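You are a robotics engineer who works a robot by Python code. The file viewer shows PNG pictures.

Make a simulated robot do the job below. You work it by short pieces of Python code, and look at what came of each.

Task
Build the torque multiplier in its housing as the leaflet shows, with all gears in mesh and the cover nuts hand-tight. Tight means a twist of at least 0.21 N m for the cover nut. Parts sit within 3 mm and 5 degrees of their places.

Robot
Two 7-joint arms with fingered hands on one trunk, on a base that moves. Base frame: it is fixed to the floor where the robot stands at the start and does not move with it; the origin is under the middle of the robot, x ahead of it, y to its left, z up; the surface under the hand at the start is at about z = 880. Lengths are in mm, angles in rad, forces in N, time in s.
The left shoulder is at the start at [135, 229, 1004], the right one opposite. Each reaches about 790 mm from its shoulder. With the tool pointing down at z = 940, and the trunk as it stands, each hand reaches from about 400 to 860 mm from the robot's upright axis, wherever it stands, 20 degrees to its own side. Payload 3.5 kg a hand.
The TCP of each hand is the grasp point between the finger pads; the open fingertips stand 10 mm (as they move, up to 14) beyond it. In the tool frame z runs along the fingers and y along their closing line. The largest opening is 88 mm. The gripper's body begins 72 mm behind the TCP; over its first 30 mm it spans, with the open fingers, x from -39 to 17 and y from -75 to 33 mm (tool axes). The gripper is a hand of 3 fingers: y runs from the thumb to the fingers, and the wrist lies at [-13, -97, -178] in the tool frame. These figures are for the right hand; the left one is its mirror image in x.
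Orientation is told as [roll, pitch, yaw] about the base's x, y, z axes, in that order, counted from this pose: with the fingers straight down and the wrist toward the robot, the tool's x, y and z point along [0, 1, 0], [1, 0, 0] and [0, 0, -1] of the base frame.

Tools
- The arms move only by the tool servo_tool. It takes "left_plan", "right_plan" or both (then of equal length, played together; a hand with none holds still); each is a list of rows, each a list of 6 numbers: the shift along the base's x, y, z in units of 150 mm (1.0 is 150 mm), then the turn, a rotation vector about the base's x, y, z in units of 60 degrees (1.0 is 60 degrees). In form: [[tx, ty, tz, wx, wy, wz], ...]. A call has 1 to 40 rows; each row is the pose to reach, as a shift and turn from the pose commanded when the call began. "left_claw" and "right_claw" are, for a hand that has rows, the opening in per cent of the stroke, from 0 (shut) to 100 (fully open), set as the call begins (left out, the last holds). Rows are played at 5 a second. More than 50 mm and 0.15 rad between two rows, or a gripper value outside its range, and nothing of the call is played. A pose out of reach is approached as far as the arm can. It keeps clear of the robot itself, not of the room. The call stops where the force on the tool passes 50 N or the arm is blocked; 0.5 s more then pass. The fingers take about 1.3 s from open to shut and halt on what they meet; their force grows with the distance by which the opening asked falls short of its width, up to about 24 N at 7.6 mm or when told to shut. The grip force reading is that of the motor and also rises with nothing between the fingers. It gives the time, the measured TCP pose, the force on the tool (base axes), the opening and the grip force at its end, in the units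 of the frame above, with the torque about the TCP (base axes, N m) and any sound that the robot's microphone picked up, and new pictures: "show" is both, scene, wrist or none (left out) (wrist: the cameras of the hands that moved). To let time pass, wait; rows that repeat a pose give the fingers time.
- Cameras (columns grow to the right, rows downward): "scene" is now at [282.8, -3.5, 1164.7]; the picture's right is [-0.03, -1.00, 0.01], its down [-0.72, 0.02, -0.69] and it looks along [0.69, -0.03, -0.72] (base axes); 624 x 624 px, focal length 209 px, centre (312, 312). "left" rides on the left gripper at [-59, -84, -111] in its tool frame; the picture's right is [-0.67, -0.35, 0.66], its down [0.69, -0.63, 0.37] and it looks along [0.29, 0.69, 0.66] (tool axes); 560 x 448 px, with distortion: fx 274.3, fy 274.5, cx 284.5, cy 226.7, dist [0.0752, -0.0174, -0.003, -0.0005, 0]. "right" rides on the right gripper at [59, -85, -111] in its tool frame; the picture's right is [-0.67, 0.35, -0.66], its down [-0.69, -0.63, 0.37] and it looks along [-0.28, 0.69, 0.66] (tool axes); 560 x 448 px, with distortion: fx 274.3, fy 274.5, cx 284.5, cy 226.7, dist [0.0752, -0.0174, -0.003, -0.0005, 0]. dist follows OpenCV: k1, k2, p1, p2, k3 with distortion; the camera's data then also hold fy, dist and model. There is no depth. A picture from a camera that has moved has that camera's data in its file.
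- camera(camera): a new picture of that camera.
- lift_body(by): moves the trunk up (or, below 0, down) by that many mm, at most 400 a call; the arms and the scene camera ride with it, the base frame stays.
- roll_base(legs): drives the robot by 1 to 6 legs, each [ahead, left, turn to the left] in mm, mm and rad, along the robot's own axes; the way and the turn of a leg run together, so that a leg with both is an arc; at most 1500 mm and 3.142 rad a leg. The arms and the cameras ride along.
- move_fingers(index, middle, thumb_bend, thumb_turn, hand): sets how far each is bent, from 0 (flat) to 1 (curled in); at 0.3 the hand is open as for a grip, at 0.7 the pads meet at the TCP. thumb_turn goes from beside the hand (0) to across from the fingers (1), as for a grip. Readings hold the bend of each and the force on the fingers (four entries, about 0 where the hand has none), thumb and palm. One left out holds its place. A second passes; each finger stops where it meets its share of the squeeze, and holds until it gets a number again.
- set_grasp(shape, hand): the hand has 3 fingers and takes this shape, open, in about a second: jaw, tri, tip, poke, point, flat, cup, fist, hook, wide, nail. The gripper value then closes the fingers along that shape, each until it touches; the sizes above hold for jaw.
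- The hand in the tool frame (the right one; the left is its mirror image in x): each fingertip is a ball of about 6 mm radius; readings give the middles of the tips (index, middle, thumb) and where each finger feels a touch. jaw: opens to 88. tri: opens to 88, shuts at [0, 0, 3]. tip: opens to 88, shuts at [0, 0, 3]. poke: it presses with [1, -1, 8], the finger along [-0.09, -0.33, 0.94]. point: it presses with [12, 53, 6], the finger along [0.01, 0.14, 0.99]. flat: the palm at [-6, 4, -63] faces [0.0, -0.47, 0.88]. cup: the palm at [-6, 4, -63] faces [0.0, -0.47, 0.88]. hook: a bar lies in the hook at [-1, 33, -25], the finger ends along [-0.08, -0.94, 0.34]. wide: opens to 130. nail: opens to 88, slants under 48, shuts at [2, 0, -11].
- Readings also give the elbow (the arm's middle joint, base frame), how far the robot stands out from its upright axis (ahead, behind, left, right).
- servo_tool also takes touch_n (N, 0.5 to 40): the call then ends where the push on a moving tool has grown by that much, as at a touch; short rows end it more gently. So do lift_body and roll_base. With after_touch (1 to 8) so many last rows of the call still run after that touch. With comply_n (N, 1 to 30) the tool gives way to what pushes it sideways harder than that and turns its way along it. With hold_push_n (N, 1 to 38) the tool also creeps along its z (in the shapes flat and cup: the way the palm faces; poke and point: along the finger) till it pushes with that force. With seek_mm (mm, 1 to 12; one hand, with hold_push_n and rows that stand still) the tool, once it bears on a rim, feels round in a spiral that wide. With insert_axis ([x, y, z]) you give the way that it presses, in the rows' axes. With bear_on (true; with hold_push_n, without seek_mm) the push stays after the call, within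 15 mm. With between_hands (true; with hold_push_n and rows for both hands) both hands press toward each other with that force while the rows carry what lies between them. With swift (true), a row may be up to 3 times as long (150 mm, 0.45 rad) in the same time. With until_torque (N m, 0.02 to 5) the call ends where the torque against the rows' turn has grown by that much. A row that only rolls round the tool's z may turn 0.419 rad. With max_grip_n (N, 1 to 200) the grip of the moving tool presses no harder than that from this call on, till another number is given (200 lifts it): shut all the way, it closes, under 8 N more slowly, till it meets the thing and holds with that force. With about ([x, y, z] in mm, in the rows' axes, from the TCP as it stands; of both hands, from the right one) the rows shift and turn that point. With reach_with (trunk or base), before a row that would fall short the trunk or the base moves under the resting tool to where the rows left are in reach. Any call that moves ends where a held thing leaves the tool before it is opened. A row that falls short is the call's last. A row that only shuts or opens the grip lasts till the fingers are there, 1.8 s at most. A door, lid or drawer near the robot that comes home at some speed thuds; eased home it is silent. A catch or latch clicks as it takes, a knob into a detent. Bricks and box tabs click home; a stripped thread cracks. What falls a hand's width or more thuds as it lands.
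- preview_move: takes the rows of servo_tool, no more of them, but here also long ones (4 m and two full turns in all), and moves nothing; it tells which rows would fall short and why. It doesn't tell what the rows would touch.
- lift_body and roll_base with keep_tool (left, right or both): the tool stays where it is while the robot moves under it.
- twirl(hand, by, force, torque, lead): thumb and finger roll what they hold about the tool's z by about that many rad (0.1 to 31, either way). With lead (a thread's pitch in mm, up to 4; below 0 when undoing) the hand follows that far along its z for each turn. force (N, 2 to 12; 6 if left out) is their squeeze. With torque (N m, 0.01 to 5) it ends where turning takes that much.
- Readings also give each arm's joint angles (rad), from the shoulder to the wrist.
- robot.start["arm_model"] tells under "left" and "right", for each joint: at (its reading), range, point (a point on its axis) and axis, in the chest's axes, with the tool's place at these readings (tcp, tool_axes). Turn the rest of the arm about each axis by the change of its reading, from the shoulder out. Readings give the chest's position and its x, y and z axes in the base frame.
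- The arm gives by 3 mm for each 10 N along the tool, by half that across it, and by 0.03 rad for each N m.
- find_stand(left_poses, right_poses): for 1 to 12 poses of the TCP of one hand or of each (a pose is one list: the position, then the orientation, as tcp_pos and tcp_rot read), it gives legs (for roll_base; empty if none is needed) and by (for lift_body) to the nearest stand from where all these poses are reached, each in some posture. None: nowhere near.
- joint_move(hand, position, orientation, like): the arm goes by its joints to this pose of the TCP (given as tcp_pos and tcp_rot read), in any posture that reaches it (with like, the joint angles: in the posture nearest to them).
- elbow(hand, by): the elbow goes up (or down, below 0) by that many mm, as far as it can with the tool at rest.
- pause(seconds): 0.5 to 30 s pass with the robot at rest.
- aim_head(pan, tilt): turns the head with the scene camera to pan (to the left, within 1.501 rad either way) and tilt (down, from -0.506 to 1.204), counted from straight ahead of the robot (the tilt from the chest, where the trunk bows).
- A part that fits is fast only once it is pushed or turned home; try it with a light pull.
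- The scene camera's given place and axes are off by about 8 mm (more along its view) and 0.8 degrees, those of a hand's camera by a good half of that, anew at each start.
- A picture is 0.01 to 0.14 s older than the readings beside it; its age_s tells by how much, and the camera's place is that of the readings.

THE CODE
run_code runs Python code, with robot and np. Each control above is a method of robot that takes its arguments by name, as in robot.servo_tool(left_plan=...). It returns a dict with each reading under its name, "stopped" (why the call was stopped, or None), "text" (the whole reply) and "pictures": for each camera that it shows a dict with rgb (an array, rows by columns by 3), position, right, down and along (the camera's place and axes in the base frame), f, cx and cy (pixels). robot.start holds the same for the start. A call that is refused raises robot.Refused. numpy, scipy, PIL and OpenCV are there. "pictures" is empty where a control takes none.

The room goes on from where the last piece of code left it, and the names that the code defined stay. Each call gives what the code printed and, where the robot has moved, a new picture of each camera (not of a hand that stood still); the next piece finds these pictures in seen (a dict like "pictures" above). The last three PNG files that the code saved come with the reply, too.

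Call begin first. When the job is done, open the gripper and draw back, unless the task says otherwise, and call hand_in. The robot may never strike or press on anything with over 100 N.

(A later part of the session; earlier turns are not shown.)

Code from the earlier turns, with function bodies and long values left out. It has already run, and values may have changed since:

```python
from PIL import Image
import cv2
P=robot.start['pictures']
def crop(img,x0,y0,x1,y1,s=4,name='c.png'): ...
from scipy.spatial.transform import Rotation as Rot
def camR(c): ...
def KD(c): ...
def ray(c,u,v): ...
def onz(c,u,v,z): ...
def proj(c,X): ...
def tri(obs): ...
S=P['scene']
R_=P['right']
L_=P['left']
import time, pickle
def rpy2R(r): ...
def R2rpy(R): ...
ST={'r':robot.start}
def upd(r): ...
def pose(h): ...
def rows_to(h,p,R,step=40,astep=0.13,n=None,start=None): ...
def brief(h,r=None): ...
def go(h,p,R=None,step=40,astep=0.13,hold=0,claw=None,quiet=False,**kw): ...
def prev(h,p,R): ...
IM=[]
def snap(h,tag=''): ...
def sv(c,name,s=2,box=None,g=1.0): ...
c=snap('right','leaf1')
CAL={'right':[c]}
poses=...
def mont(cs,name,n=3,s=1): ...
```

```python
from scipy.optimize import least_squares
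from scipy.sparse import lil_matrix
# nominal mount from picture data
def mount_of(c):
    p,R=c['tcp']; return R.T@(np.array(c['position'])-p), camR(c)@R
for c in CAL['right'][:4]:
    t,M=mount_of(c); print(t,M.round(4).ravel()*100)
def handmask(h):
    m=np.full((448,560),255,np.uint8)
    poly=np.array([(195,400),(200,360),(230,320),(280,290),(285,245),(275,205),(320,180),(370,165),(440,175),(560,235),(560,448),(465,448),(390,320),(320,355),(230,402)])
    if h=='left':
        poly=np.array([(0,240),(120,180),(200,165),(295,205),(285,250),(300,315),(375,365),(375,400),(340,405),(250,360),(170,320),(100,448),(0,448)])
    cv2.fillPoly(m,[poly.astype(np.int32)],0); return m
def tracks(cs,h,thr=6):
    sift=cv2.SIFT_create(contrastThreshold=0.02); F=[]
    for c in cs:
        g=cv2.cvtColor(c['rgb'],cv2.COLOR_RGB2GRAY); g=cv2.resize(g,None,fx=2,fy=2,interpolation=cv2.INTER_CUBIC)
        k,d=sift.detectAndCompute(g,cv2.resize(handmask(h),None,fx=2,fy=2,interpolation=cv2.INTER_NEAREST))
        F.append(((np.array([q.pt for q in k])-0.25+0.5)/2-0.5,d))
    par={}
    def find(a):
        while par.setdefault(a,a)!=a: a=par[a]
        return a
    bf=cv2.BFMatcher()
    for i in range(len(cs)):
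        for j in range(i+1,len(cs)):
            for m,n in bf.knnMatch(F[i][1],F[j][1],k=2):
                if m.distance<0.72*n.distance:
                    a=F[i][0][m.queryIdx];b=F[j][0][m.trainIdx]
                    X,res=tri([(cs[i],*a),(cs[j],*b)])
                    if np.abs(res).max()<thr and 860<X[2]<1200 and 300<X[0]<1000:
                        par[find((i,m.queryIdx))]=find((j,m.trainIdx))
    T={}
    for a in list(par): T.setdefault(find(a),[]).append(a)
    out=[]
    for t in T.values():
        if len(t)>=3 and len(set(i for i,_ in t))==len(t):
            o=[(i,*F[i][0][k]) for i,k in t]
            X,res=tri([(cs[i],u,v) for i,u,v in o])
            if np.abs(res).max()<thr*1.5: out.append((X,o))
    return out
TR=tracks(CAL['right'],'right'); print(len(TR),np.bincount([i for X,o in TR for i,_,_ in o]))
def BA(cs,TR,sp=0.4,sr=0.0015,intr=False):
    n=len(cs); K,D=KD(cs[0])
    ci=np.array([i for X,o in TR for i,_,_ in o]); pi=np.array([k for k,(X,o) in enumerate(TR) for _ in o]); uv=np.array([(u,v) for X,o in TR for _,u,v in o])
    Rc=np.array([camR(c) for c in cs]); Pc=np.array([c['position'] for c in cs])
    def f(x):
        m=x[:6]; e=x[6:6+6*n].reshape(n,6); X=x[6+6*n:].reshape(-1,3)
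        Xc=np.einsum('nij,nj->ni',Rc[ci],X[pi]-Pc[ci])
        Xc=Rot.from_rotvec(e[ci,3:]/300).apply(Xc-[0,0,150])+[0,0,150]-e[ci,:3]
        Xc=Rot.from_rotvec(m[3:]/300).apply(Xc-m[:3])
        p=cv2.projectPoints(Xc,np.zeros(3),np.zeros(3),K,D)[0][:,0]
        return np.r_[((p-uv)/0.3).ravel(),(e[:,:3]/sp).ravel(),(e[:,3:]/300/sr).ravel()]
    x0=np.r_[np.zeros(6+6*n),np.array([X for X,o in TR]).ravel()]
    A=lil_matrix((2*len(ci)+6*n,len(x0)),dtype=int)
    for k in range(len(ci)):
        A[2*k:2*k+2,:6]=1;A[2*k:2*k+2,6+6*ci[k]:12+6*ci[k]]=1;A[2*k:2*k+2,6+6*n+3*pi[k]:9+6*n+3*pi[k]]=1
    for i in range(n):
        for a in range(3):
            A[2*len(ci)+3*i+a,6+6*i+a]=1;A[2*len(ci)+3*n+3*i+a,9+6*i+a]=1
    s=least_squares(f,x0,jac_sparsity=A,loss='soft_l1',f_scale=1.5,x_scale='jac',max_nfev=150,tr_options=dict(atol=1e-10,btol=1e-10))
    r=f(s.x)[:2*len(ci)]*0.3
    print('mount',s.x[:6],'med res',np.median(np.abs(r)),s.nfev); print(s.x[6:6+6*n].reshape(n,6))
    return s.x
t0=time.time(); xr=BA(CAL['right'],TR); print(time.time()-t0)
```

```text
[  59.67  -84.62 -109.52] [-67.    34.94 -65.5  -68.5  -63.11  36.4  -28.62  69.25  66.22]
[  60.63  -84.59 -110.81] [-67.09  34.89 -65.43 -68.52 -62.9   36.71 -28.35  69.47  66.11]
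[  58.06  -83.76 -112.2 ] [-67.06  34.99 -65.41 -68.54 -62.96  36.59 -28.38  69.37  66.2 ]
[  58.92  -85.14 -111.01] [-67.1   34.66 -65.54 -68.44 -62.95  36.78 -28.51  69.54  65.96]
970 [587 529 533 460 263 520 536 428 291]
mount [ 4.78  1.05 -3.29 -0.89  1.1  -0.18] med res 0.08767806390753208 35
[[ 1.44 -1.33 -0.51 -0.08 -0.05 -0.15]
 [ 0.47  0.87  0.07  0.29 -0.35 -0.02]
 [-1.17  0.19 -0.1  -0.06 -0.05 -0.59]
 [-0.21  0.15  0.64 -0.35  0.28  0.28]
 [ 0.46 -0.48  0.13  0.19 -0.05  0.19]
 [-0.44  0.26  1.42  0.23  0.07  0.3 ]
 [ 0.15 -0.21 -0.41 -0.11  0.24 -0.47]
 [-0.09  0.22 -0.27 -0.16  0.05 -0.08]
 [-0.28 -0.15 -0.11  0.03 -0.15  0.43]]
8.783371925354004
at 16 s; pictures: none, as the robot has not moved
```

```python
for i in range(3):
    r=upd(robot.pause(seconds=0.5)); c=snap('right'); print(r['right_tcp_pos'],r['right_tcp_rot'],c['position'],mount_of(c)[0],r['robot x, y, heading'],r['chest position'])
for i in range(4):
    r=upd(robot.servo_tool(right_plan=[[0,0,2/150,0,0,0]]*3,show='wrist')); c=r['pictures']['right']; print('mv',r['right_tcp_pos'],r['right_tcp_rot'],c['position'],r['robot x, y, heading'],r['chest position'])
    r=upd(robot.pause(seconds=1)); c=snap('right'); print('  ',r['right_tcp_pos'],r['right_tcp_rot'],c['position'],mount_of(c)[0],r['robot x, y, heading'],r['chest position'])
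print(r['text'])
```

```text
[479.1, -183.0, 1060.7] [-0.004, 0.202, 0.304] [ 404.6 -143.  1186.2] [  60.02  -83.09 -111.33] [-2.3, -1.5, 0.002] [81.5, -0.6, 984.2]
[479.1, -183.0, 1060.7] [-0.004, 0.202, 0.304] [ 404.6 -143.  1186.1] [  60.02  -83.07 -111.23] [-2.3, -1.5, 0.002] [81.5, -0.6, 984.2]
[479.1, -183.0, 1060.7] [-0.004, 0.202, 0.304] [ 404.6 -143.  1186.1] [  60.02  -83.07 -111.23] [-2.3, -1.5, 0.002] [81.5, -0.6, 984.2]
mv [481.2, -179.9, 1061.1] [-0.004, 0.202, 0.304] [ 403.7 -143.3 1187.5] [-2.3, -1.5, 0.002] [81.5, -0.6, 984.2]
   [481.2, -179.9, 1061.0] [-0.004, 0.202, 0.304] [ 403.7 -143.3 1187.4] [  57.68  -87.07 -111.42] [-2.3, -1.5, 0.002] [81.5, -0.6, 984.2]
mv [479.4, -181.1, 1063.6] [-0.004, 0.202, 0.304] [ 404.2 -142.  1189.5] [-2.3, -1.5, 0.002] [81.5, -0.6, 984.2]
   [479.4, -181.1, 1063.6] [-0.004, 0.202, 0.304] [ 404.2 -141.9 1189.4] [  59.47  -84.04 -111.44] [-2.3, -1.5, 0.002] [81.5, -0.6, 984.2]
mv [480.4, -181.6, 1066.1] [-0.004, 0.202, 0.304] [ 404.2 -142.5 1191.7] [-2.3, -1.5, 0.002] [81.5, -0.6, 984.2]
   [480.4, -181.6, 1066.1] [-0.004, 0.202, 0.304] [ 404.2 -142.5 1191.8] [  59.67  -84.98 -111.15] [-2.3, -1.5, 0.002] [81.5, -0.6, 984.2]
mv [480.4, -180.9, 1067.1] [-0.004, 0.202, 0.304] [ 403.3 -141.8 1193.2] [-2.3, -1.5, 0.002] [81.5, -0.6, 984.2]
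   [480.4, -180.8, 1067.1] [-0.004, 0.202, 0.304] [ 403.3 -141.7 1193.2] [  59.94  -85.9  -111.37] [-2.3, -1.5, 0.002] [81.5, -0.6, 984.2]
clock: 24.7
left_tcp_pos: [427.0, 172.9, 1196.9]
left_tcp_rot: [-0.002, 0.0, 0.0]
left_force: [-0.5, -0.1, 0.4]
left_mean force: [-0.3, -0.29, 0.22]
left_moment: [-0.01, 0.02, 0.01]
left_gripper_width: 87.7
left_gripper_force: 0.1
left_shape: jaw
left_bend: [0.3, 0.3, 0.3, 0.97]
left_finger forces: [0.1, 0.0, 0.0, 0.0, 0.0, 0.0]
left_fingertips: [[-4.8, 49.7, 2.0], [8.8, 49.9, 3.4], [-0.3, -49.3, 1.0]]
left_joint angles: [2.848, 1.333, -1.325, 1.758, 2.815, -2.395, 1.993]
left_elbow: [262.1, 408.5, 1212.3]
right_tcp_pos: [480.4, -180.8, 1067.1]
right_tcp_rot: [-0.004, 0.202, 0.304]
right_force: [0.2, 0.3, 0.1]
right_mean force: [-0.12, -0.03, -0.19]
right_moment: [0.0, 0.0, -0.02]
right_gripper_width: 87.9
right_gripper_force: 0.2
right_shape: jaw
right_bend: [0.3, 0.3, 0.3, 0.97]
right_finger forces: [0.0, 0.0, 0.1, 0.0, 0.1, 0.1]
right_fingertips: [[5.2, 48.7, 1.9], [-8.4, 49.9, 3.1], [0.0, -49.9, 1.2]]
right_joint angles: [2.496, 1.429, -1.349, 1.904, -1.843, 1.941, -2.997]
right_elbow: [292.7, -439.1, 1155.2]
trunk travel left (down, up): [-80.0, 375.0]
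robot x, y, heading: [-2.3, -1.5, 0.002]
stands out: [551.0, 243.0, 479.0, 506.0]
chest position: [81.5, -0.6, 984.2]
chest axes: [[0.9324, 0.0, -0.3614], [0.0, 1.0, 0.0001], [0.3614, -0.0001, 0.9324]]
head pan, tilt: [-0.037, 0.435]
at 25 s; pictures: scene, right
```

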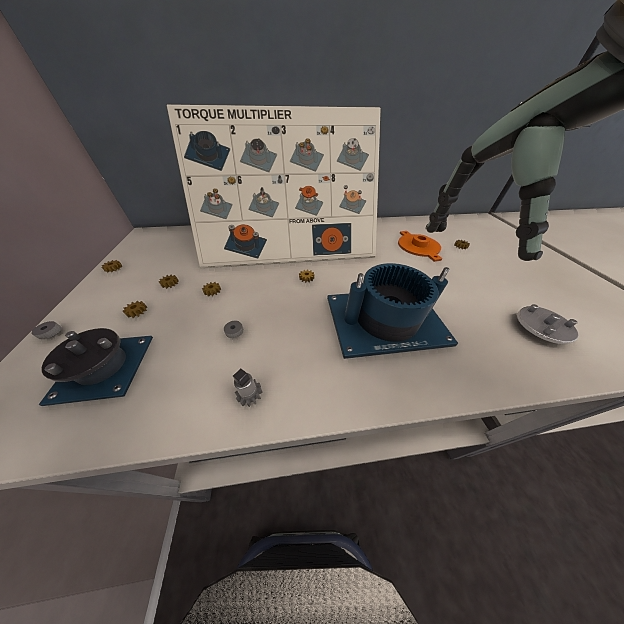

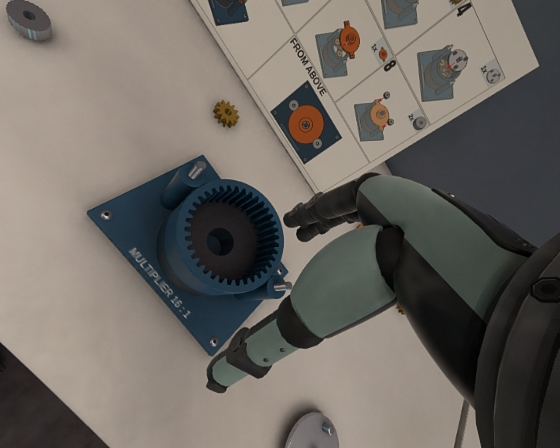

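```python
MC={'right':xr[:6].copy(),'left':np.zeros(6)}
def fix(c,e=None):
    h=c['hand']; d=dict(c); R=camR(c); Pp=np.array(c['position'],float)
    if e is not None:
        Re=Rot.from_rotvec(e[3:]/300).as_matrix()
        # Xc2=Re(Xc-a)+a-e
        a=np.array([0,0,150.]); Pp=Pp+R.T@(a-Re.T@(a-e[:3])); R=Re@R
    m=MC[h]; Pp=Pp+R.T@m[:3]; R=Rot.from_rotvec(m[3:]/300).as_matrix()@R
    d['position']=Pp; d['right'],d['down'],d['along']=R; d['raw']=c; return d
CF=[fix(c,xr[6+6*i:12+6*i]) for i,c in enumerate(CAL['right'])]
MAPX=xr[6+6*len(CF):].reshape(-1,3)
def grid(c,box,s,name,g=0.7,curves=None,pts=None,ticks=True):
    x0,y0,x1,y1=[int(v) for v in box]; H,W=c['rgb'].shape[:2]; x0=max(x0,0);y0=max(y0,0);x1=min(x1,W);y1=min(y1,H)
    img=(255*(c['rgb'][y0:y1,x0:x1]/255.)**g).astype(np.uint8)
    im=cv2.resize(img,None,fx=s,fy=s,interpolation=cv2.INTER_CUBIC)
    T=lambda p:(np.array(p)-[x0,y0]+0.5)*s-0.5
    if ticks:
        st=20 if x1-x0>120 else 10
        for x in range((x0//st+1)*st,x1,st):
            X=int(T((x,0))[0]); cv2.line(im,(X,0),(X,8),(255,255,0),1); cv2.putText(im,str(x),(X-12,20),0,0.4,(255,255,0),1)
        for y in range((y0//st+1)*st,y1,st):
            Y=int(T((0,y))[1]); cv2.line(im,(0,Y),(8,Y),(255,255,0),1); cv2.putText(im,str(y),(10,Y+4),0,0.4,(255,255,0),1)
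    cols=[(255,0,0),(0,255,0),(255,255,0),(0,255,255),(255,0,255),(255,128,0)]
    for k,cu in enumerate(curves or []):
        q=T(proj(c,cu)); 
        if np.abs(q).max()<1e4: cv2.polylines(im,[np.round(q*16).astype(np.int32)],False,cols[k%6],1,cv2.LINE_AA,4)
    if pts is not None:
        for q in T(proj(c,pts)):
            if np.abs(q).max()<1e4: cv2.circle(im,tuple(np.round(q*16).astype(int)),32,(255,0,0),-1,cv2.LINE_AA,4)
    if name: Image.fromarray(im).save(name)
    return im
grid(CF[7],(0,200,280,448),5,'a.png',0.6)
grid(CF[8],(80,140,310,370),5,'b.png',0.6)
grid(CF[4],(0,280,280,448),5,'c.png',0.6)
```

```text
at 25 s; pictures: a.png, b.png, c.png
```

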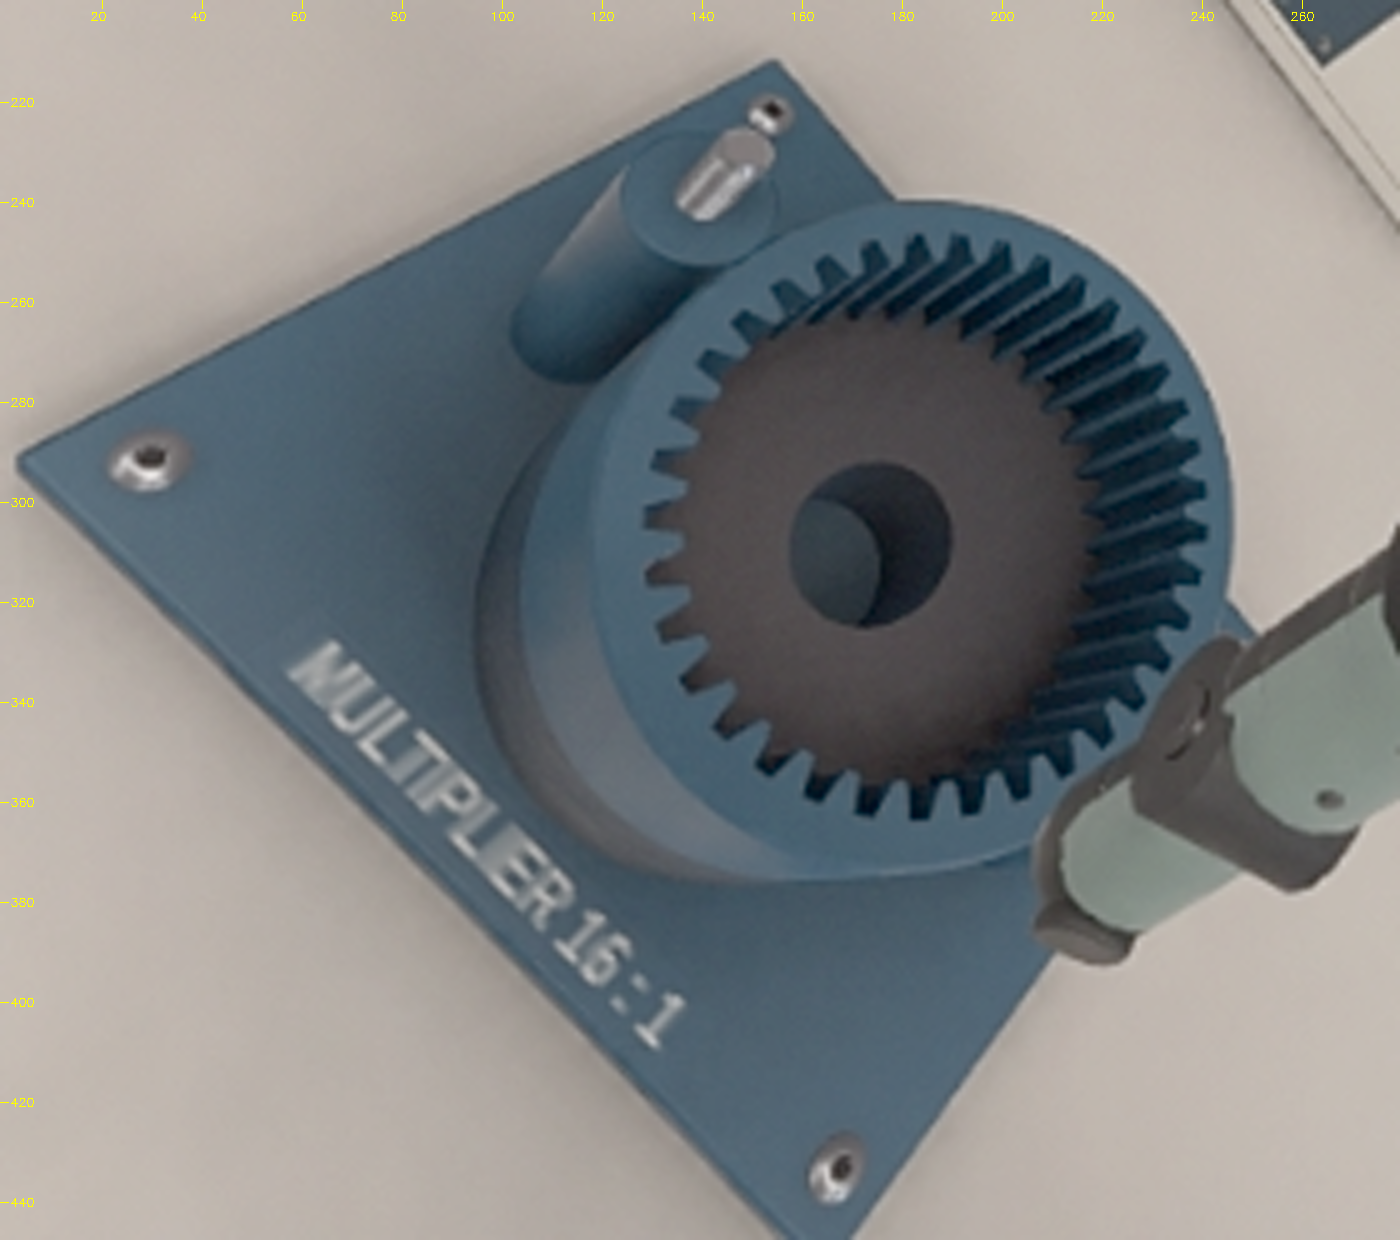

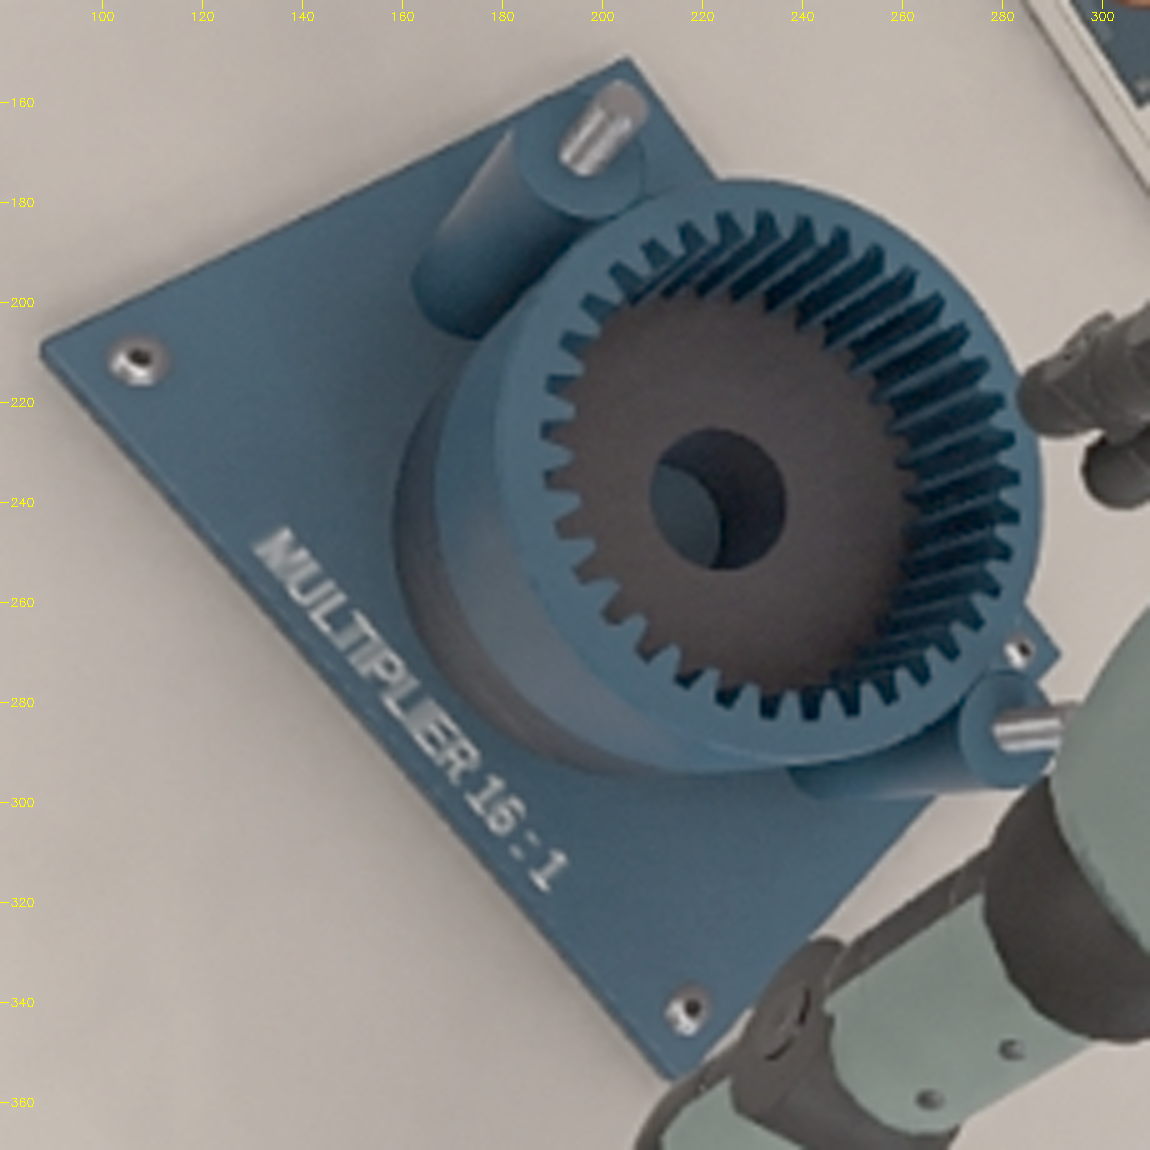

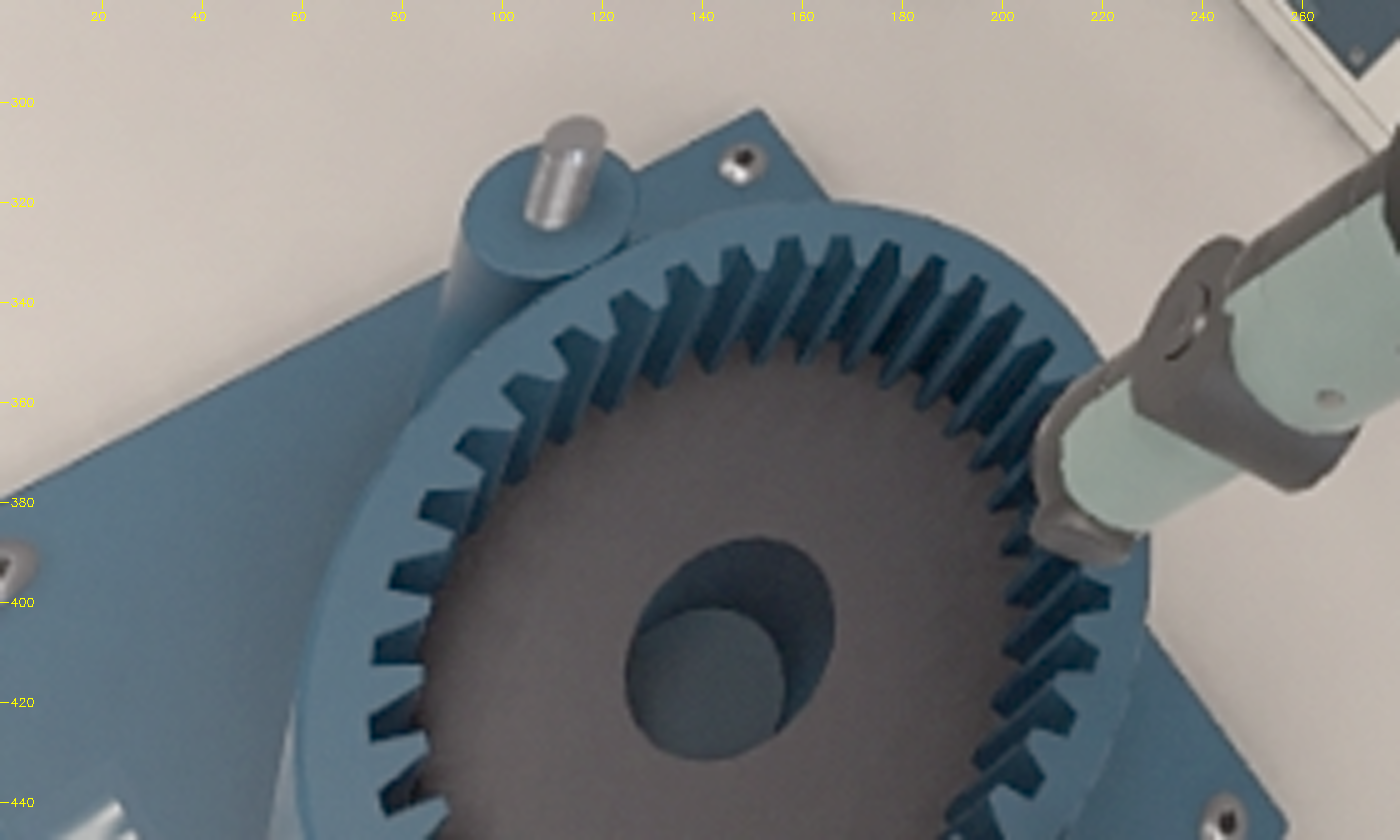

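```python
def px(X,Y,x0,y0,s): return ((X+0.5)/s-0.5+x0,(Y+0.5)/s-0.5+y0)
A=lambda X,Y:(CF[7],*px(X,Y,0,200,5)); B=lambda X,Y:(CF[8],*px(X,Y,80,140,5)); C=lambda X,Y:(CF[4],*px(X,Y,0,280,5))
for n,o in dict(scrFL=[A(773,110),C(744,158)],scrNL=[A(151,457),B(141,358)],scrNR=[A(842,1168),B(692,1008)],scrFR=[B(1023,650),C(1228,822)],cornFL=[A(774,59),B(628,57),C(760,109)],cornFR=[B(1060,653),C(1288,826)],
  studL=[A(746,150),B(621,101),C(576,136)],studLb=[A(701,198),B(582,155),C(551,209)],bore=[A(871,545),B(718,499),C(730,649)]).items():
    X,res=tri(o); print(n,X,np.round(res,2).tolist())
```

```text
scrFL [580.63 -65.39 892.63] [[0.02, -0.03], [-0.03, 0.04]]
scrNL [464.57 -78.06 886.36] [[0.23, 0.06], [-0.17, -0.07]]
scrNR [ 483.69 -246.98  888.88] [[0.14, 0.03], [-0.11, -0.04]]
scrFR [ 599.88 -232.33  892.06] [[0.05, -0.25], [-0.06, 0.46]]
cornFL [591.08 -53.15 886.77] [[0.09, -0.08], [-0.04, 0.04], [-0.05, 0.04]]
cornFR [ 611.62 -241.03  888.52] [[-0.03, 0.15], [0.02, -0.27]]
studL [524.32 -90.   986.99] [[-0.14, -0.2], [0.16, 0.24], [-0.05, -0.03]]
studLb [523.72 -90.58 966.69] [[0.19, 0.21], [-0.25, 0.0], [0.15, -0.27]]
bore [ 531.27 -155.77  925.71] [[-0.01, 0.07], [-0.06, 0.15], [0.14, -0.35]]
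at 25 s; pictures: none, as the robot has not moved
```

```python
EST={h:[pose(h)[0],1.0] for h in ('left','right')}   # position estimate, variance
EST['right']=[np.array([480.3,-181.2,1067.3]),0.3]
def pose(h):
    return EST[h][0].copy(),rpy2R(ST['r'][h+'_tcp_rot'])
def rawpos(h): return np.array(ST['r'][h+'_tcp_pos'],float)
def resync(h): EST[h]=[rawpos(h),0.7]
def filt(h,d,q):
    p,v=EST[h]; p=p+d; v=v+q; z=rawpos(h)
    if np.linalg.norm(z-p)>4: resync(h); return
    k=v/(v+0.7); EST[h]=[p+k*(z-p),v*(1-k)]
def servo(h,rows,claw=None,quiet=False,**kw):
    a={h+'_plan':[list(map(float,r)) for r in rows]}
    if claw is not None: a[h+'_claw']=float(claw)
    r=upd(robot.servo_tool(**a,**kw))
    if r['stopped'] or any(k in kw for k in ('hold_push_n','comply_n','about','seek_mm')): resync(h)
    else:
        d=np.array(rows[-1][:3])*150; filt(h,d,min(0.5,0.01+np.linalg.norm(d)*0.004+np.linalg.norm(rows[-1][3:])))
    if not quiet or r['stopped']: brief(h,r)
    return r
def go(h,p,R=None,step=40,astep=0.13,hold=0,claw=None,quiet=False,**kw):
    if R is None: R=pose(h)[1]
    R=np.array(R,float)
    if R.shape==(3,): R=rpy2R(R)
    rows=rows_to(h,p,R,step,astep); rows+= [rows[-1]]*hold
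    return servo(h,rows,claw,quiet,**kw)
def rel(h,d=(0,0,0),w=(0,0,0),step=40,astep=0.13,hold=0,n=None,**kw):
    d=np.array(d,float);w=np.array(w,float)
    if n is None: n=int(max(1,np.ceil(np.linalg.norm(d)/step),np.ceil(np.linalg.norm(w)/astep)))
    rows=[np.r_[d*(i+1)/n/150,w*(i+1)/n/(np.pi/3)] for i in range(n)]; rows+=[rows[-1]]*hold
    return servo(h,rows,**kw)
def ok(h,p,R): return 'every row is in reach' in prev(h,p,R)
for yaw in np.arange(-1.8,1.9,0.3):
    print(round(yaw,1),prev('right',[531,-156,975],[0,0,yaw]).split('\n')[0][:200])
```

```text
-1.8 every row is in reach
-1.5 every row is in reach
-1.2 every row is in reach
-0.9 every row is in reach
-0.6 every row is in reach
-0.3 every row is in reach
0.0 every row is in reach
0.3 every row is in reach
0.6 every row is in reach
0.9 right hand would fall short: row 2, 3, 4, 5 (row 2: joint 7 at its end (1 is at the shoulder); short by 20.0 mm and 0.122 rad; another posture of the arm reaches the last pose; with reach_with the rob
1.2 right hand would fall short: row 1, 2, 3, 4, 5, 6, 7, 8 (row 1: joint 7 at its end (1 is at the shoulder); short by 4.0 mm and 0.035 rad; another posture of the arm reaches the last pose; with reach_w
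1.5 right hand would fall short: row 1, 2, 3, 4, 5, 6, 7, 8, 9, 10 (row 1: joint 7 at its end (1 is at the shoulder); short by 5.0 mm and 0.052 rad; another posture of the arm reaches the last pose; with 
1.8 right hand would fall short: row 1, 2, 3, 4, 5, 6, 7, 8, 9, 10, 11, 12 (row 1: joint 7 at its end (1 is at the shoulder); short by 4.0 mm and 0.07 rad; another posture of the arm reaches the last pose
at 25 s; pictures: scene
```

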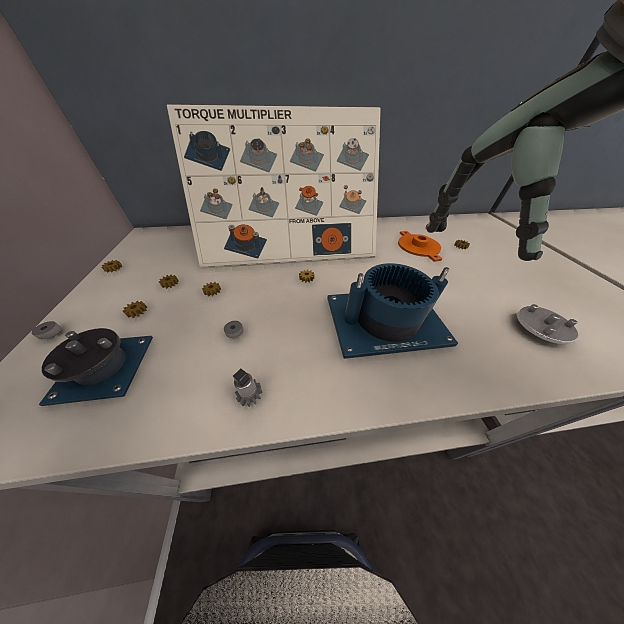

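```python
MT={'right':np.array([59.3,-84.8,-111.2]),'left':np.array([-59.3,-84.5,-111.2])}
MR={'right':mount_of(CAL['right'][3])[1]}
c=dict(P['left']); c['tcp']=(np.array(robot.start['left_tcp_pos']),rpy2R(robot.start['left_tcp_rot'])); MR['left']=mount_of(c)[1]
def vcam(h,p,R):
    c=dict(P[h]); c['hand']=h; c['position']=np.array(p)+R@MT[h]; c['right'],c['down'],c['along']=MR[h]@R.T; return fix(c)
def viewpose(h,X,o,uv,z):
    R=rpy2R(o); c=vcam(h,np.array([0,0,z]),R); Y=onz(c,*uv,X[2]); return np.array([X[0]-Y[0],X[1]-Y[1],z]),R
HV=[]
for o,z in [([0,0.1,0.4],1030),([0,-0.15,0.0],1030),([0,0.1,-0.6],1030),([0,0,-1.2],1030),([0,0,-1.7],1035)]:
    p,R=viewpose('right',[531,-156,960],o,(150,215),z); print(p,ok('right',p,R))
    if ok('right',p,R):
        go('right',p,R,hold=2); HV.append(snap('right','h'))
mont(HV,'m.png')
```

```text
[ 545.99 -225.74 1030.  ] False
[ 496.37 -226.52 1030.  ] True
right t 26.0 pos [497.0, -226.3, 1030.7] rot [0.0, -0.151, 0.001] F [-1.0, -0.4, -0.5] M [-0.01, 0.01, 0.01] w 87.9 gf 0.2 stop None
[ 480.41 -206.29 1030.  ] True
right t 27.8 pos [480.3, -206.2, 1032.2] rot [-0.006, 0.103, -0.601] F [0.0, -0.8, -1.0] M [-0.01, 0.0, 0.0] w 87.9 gf 0.0 stop None
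[ 457.88 -161.63 1030.  ] True
right t 29.4 pos [457.5, -162.2, 1029.4] rot [0.007, -0.004, -1.203] F [0.5, -0.8, -0.5] M [-0.01, 0.0, -0.03] w 87.9 gf 0.0 stop None
[ 464.13 -122.98 1035.  ] True
right t 30.8 pos [463.8, -121.4, 1033.9] rot [-0.005, 0.004, -1.703] F [-0.8, -0.2, -0.1] M [-0.03, -0.04, 0.0] w 87.9 gf 0.0 stop None
at 31 s; pictures: scene, right, m.png
```

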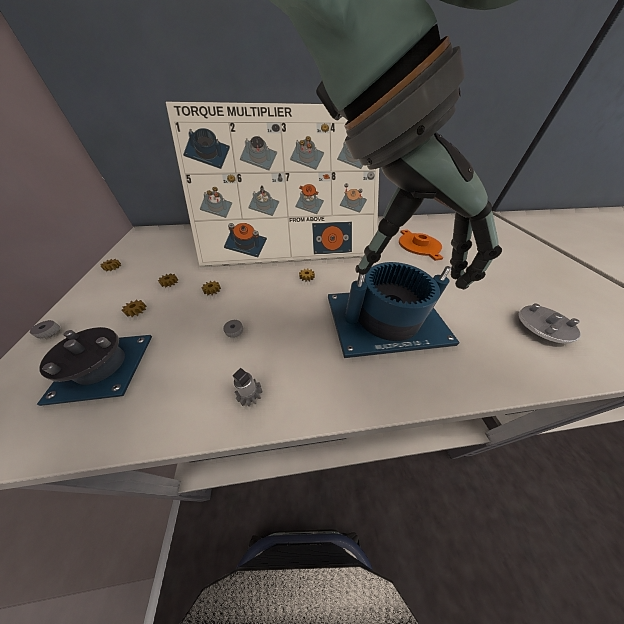

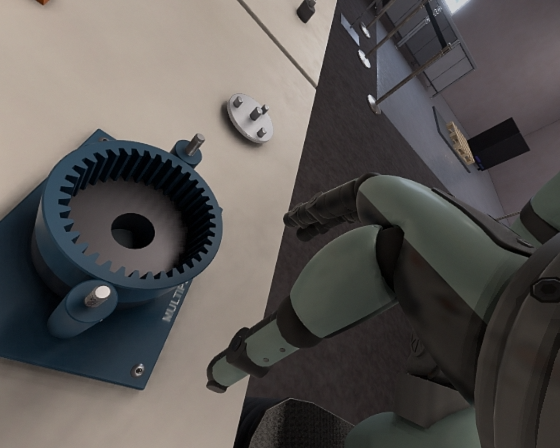

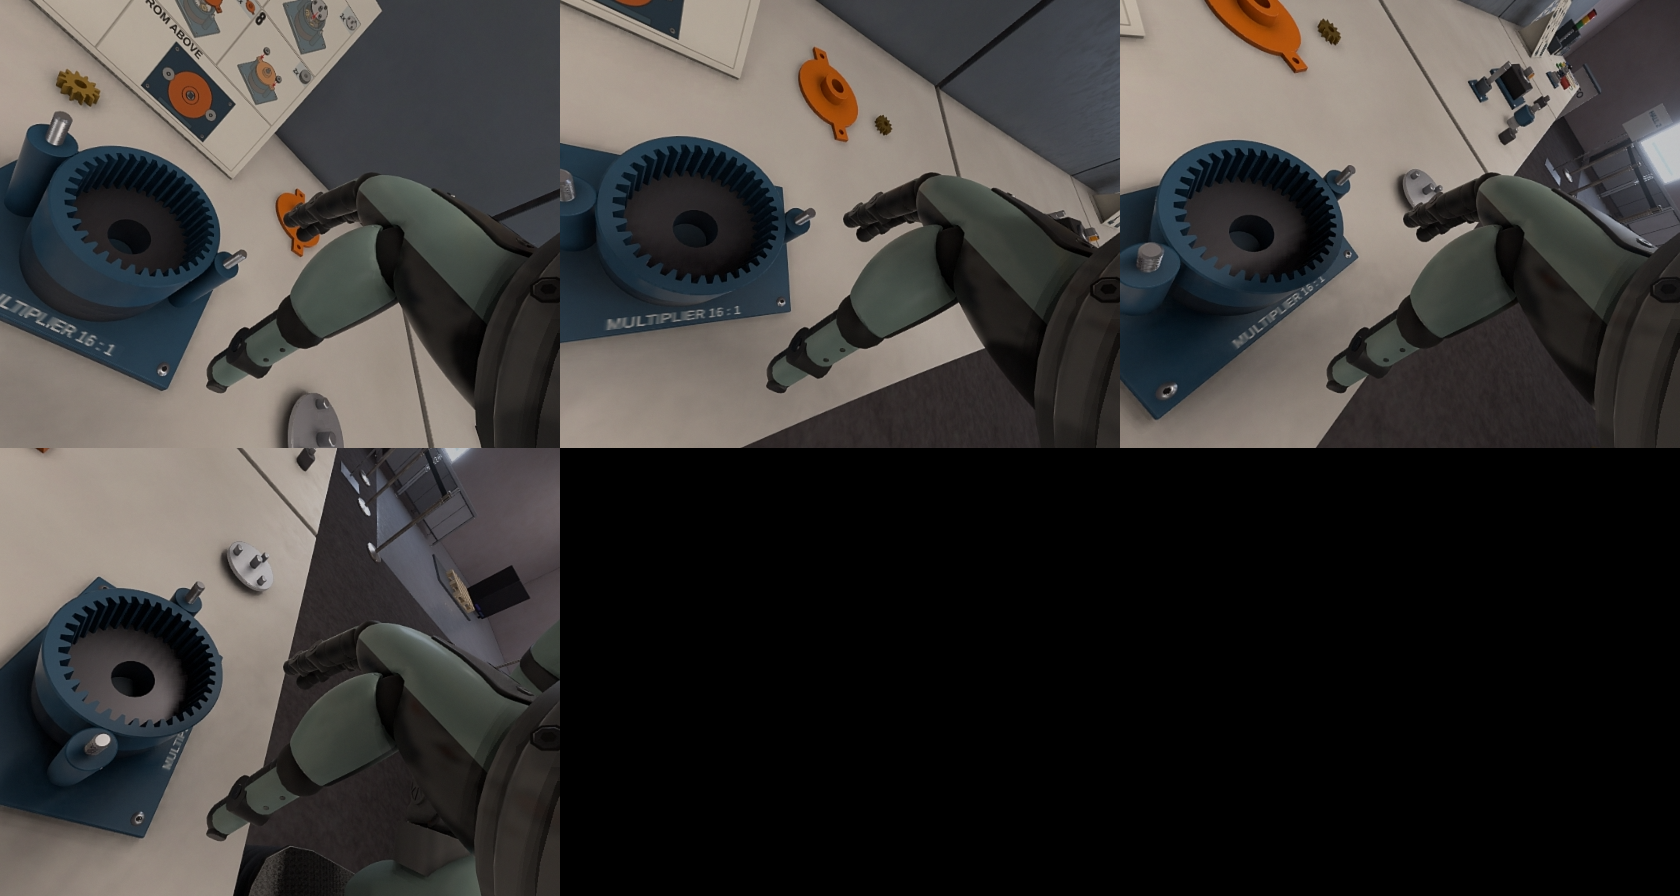

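```python
from scipy.ndimage import map_coordinates,gaussian_filter
def circ(x,y,z,r,n=72,a0=0,a1=2*np.pi):
    a=np.linspace(a0,a1,n+1); return np.c_[x+r*np.cos(a),y+r*np.sin(a),np.full(n+1,z)]
def seg(a,b,n=12): return np.linspace(np.array(a,float),np.array(b,float),n+1)
HF=[fix(c) for c in HV]
def rectify(c,x,y,z,half=70,res=0.2,g=0.6):
    t=np.arange(-half,half,res)+res/2
    YY,XX=np.meshgrid(y-t,x-t)   # up = +x, left = +y
    uv=proj(c,np.c_[XX.ravel(),YY.ravel(),np.full(XX.size,z)]).reshape(*XX.shape,2).astype(np.float32)
    im=cv2.remap(c['rgb'],uv[...,0],uv[...,1],cv2.INTER_CUBIC)
    return (255*(im/255.)**g).astype(np.uint8)
mont([rectify(c,531.3,-155.8,966.7,80,0.3) for c in HF+[CF[7],CF[8]]],'m.png')
```

```text
at 31 s; pictures: m.png
```

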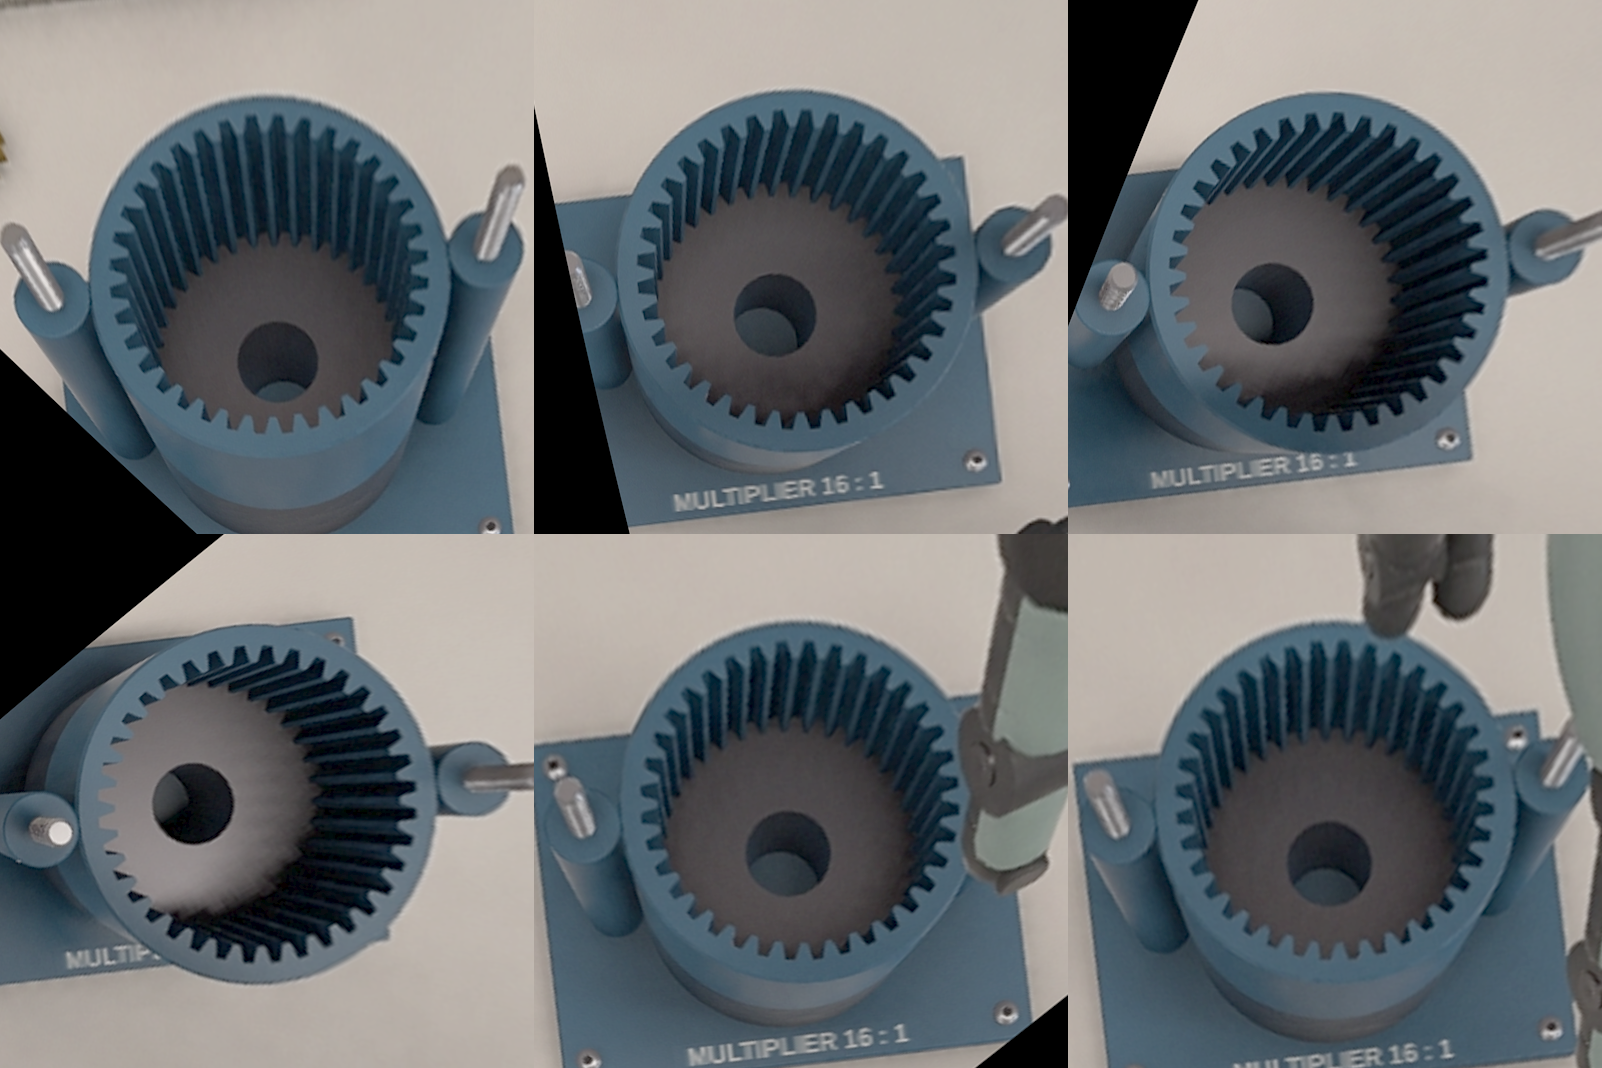

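```python
def prep(c):
    if '_f' not in c:
        im=(c['rgb']/255.)**0.6*255
        c['_f']=[gaussian_filter(im[...,k],0.6) for k in range(3)]
    return c['_f']
def findedges(c,curves,rng,mask=None,minG=4):
    # returns idx, target point, normal
    F=prep(c); H,W=F[0].shape; out=[]; off=0
    t=np.arange(-rng-1,rng+1.01,0.25)
    for cu in curves:
        q=proj(c,cu); d=np.gradient(q,axis=0); n=np.c_[-d[:,1],d[:,0]]; n/=np.linalg.norm(n,axis=1)[:,None]+1e-9
        Pq=q[:,None,:]+n[:,None,:]*t[None,:,None]
        V=np.stack([map_coordinates(f,[Pq[...,1],Pq[...,0]],order=1,mode='nearest') for f in F],-1)
        G=np.linalg.norm(V[:,4:]-V[:,:-4],axis=-1); tt=t[2:-2]
        Gw=G*np.exp(-0.5*(tt/(rng*1.0))**2)
        for i in range(len(q)):
            if not(3<q[i,0]<W-4 and 3<q[i,1]<H-4): continue
            if mask is not None and mask[int(q[i,1]),int(q[i,0])]==0: continue
            g=G[i]; pk=np.where((g[1:-1]>=g[:-2])&(g[1:-1]>g[2:]))[0]+1
            if len(pk)==0: continue
            k=pk[np.argmax(Gw[i,pk])]
            if g[k]<minG: continue
            w=g[max(0,k-3):k+4]; w=np.maximum(w-0.6*g[k],0); s=(w*tt[max(0,k-3):k+4]).sum()/w.sum()
            out.append((off+i,*(q[i]+n[i]*s),*n[i],min(1,g[k]/20)))
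        off+=len(cu)
    return np.array(out).reshape(-1,6)
def shifted(c,d):
    e=dict(c); e['position']=np.array(c['position'])+d; return e
def efit(cs,model,par,free,rngs=(4,2.5,1.5,1.2),sp=0.6,masks=None,verbose=True,minG=4,prior=None):
    par=dict(par); n=len(cs); D=np.zeros((n,3))
    for c in cs: prep(c)
    for rng in rngs:
        E=[findedges(shifted(c,D[i]),model(par,c),rng,None if masks is None else masks[i],minG) for i,c in enumerate(cs)]
        def f(x):
            p=dict(par); p.update(zip(free,x)); out=[]
            d=x[len(free):].reshape(-1,3) if sp else np.zeros((n,3))
            for i,c in enumerate(cs):
                if len(E[i])==0: continue
                X=np.vstack(model(p,c))[E[i][:,0].astype(int)]
                out.append(((proj(shifted(c,d[i]),X)-E[i][:,1:3])*E[i][:,3:5]).sum(1)*E[i][:,5]/0.4)
            if sp: out.append(d.ravel()/sp*2)
            if prior: out.append(np.array([(p[k]-m)/s*2 for k,(m,s) in prior.items()]))
            return np.concatenate(out)
        x0=np.r_[[par[k] for k in free],D.ravel() if sp else []]
        s=least_squares(f,x0,loss='cauchy',f_scale=1.5,max_nfev=20,diff_step=None)
        par.update(zip(free,s.x)); 
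        if sp: D=s.x[len(free):].reshape(n,3)
    if verbose: print({k:round(float(par[k]),3) for k in free},'med',round(float(np.median(np.abs(s.fun))*0.4),3),'n',[len(e) for e in E]); 
    if verbose and sp: print(D.round(2).tolist())
    return par,D
def rot2(a): return np.array([[np.cos(a),-np.sin(a),0],[np.sin(a),np.cos(a),0],[0,0,1]])
def hmodel(p,c=None,teeth=True,inner=True):
    o=np.array([p['x'],p['y'],0]); Rz=rot2(p['psi']); cu=[]
    cu.append(circ(p['x'],p['y'],p['zt'],p['Ro'],120))
    if inner: cu.append(circ(p['x'],p['y'],p['zf'],p['Rb'],48))
    for s in(1,-1):
        q=o+Rz@[0,s*p['ds'],0]; cu.append(circ(q[0],q[1],p['zp'],p['rp'],30)); cu.append(circ(q[0],q[1],p['zs'],p['rs'],16))
    a,b,z=p['a'],p['b'],p['zb']; cs_=[o+Rz@v for v in([a,b,z],[a,-b,z],[-a,-b,z],[-a,b,z])]
    for i in range(4): cu.append(seg(cs_[i],cs_[(i+1)%4],30))
    if teeth:
        for k in range(36):
            Rk=rot2(p['ph']+k*np.pi/18)   # k-th gap centre
            for s in(1,-1):
                cu.append(seg(o+Rk@[43.8,s*p['w1'],p['zt']],o+Rk@[46.6,s*p['w2'],p['zt']],2))
            cu.append(seg(o+Rk@[p['Rr'],-0.4,p['zt']],o+Rk@[p['Rr'],0.4,p['zt']],1))
    return cu
HP=dict(x=530.5,y=-156,zt=964,Ro=54,zf=925,Rb=14.5,psi=0.113,ds=66,zp=966,rp=11,zs=987,rs=4,a=70,b=94,zb=886,ph=0.113,w1=2.7,w2=1.5,Rr=48)
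hs=HF+[CF[7],CF[8],CF[4]]; hm=[handmask('right')]*len(hs)
HP,D=efit(hs,lambda p,c:hmodel(p,c,False),HP,['x','y','zt','Ro','zf','Rb','psi','ds','zp','rp','zs','a','b','zb'],rngs=(5,3,2,1.5),masks=hm)
ims=[grid(shifted(c,D[i]),(0,80,280,400),3,None,0.6,hmodel(HP),ticks=False) for i,c in enumerate(hs[:4])]
mont(ims,'m.png',2)
```

```text
{'x': 531.262, 'y': -155.349, 'zt': 963.653, 'Ro': 55.208, 'zf': 924.562, 'Rb': 15.141, 'psi': 0.115, 'ds': 66.356, 'zp': 964.534, 'rp': 11.486, 'zs': 985.481, 'a': 70.602, 'b': 95.628, 'zb': 886.28} med 0.154 n [322, 299, 326, 337, 273, 285, 204]
[[0.82, 0.99, -0.25], [0.03, -0.45, -0.08], [0.96, -0.27, 0.06], [1.03, -0.59, 0.59], [-0.99, 0.44, -0.0], [-0.55, 0.68, -0.88], [-1.01, 0.04, 0.22]]
at 31 s; pictures: m.png
```

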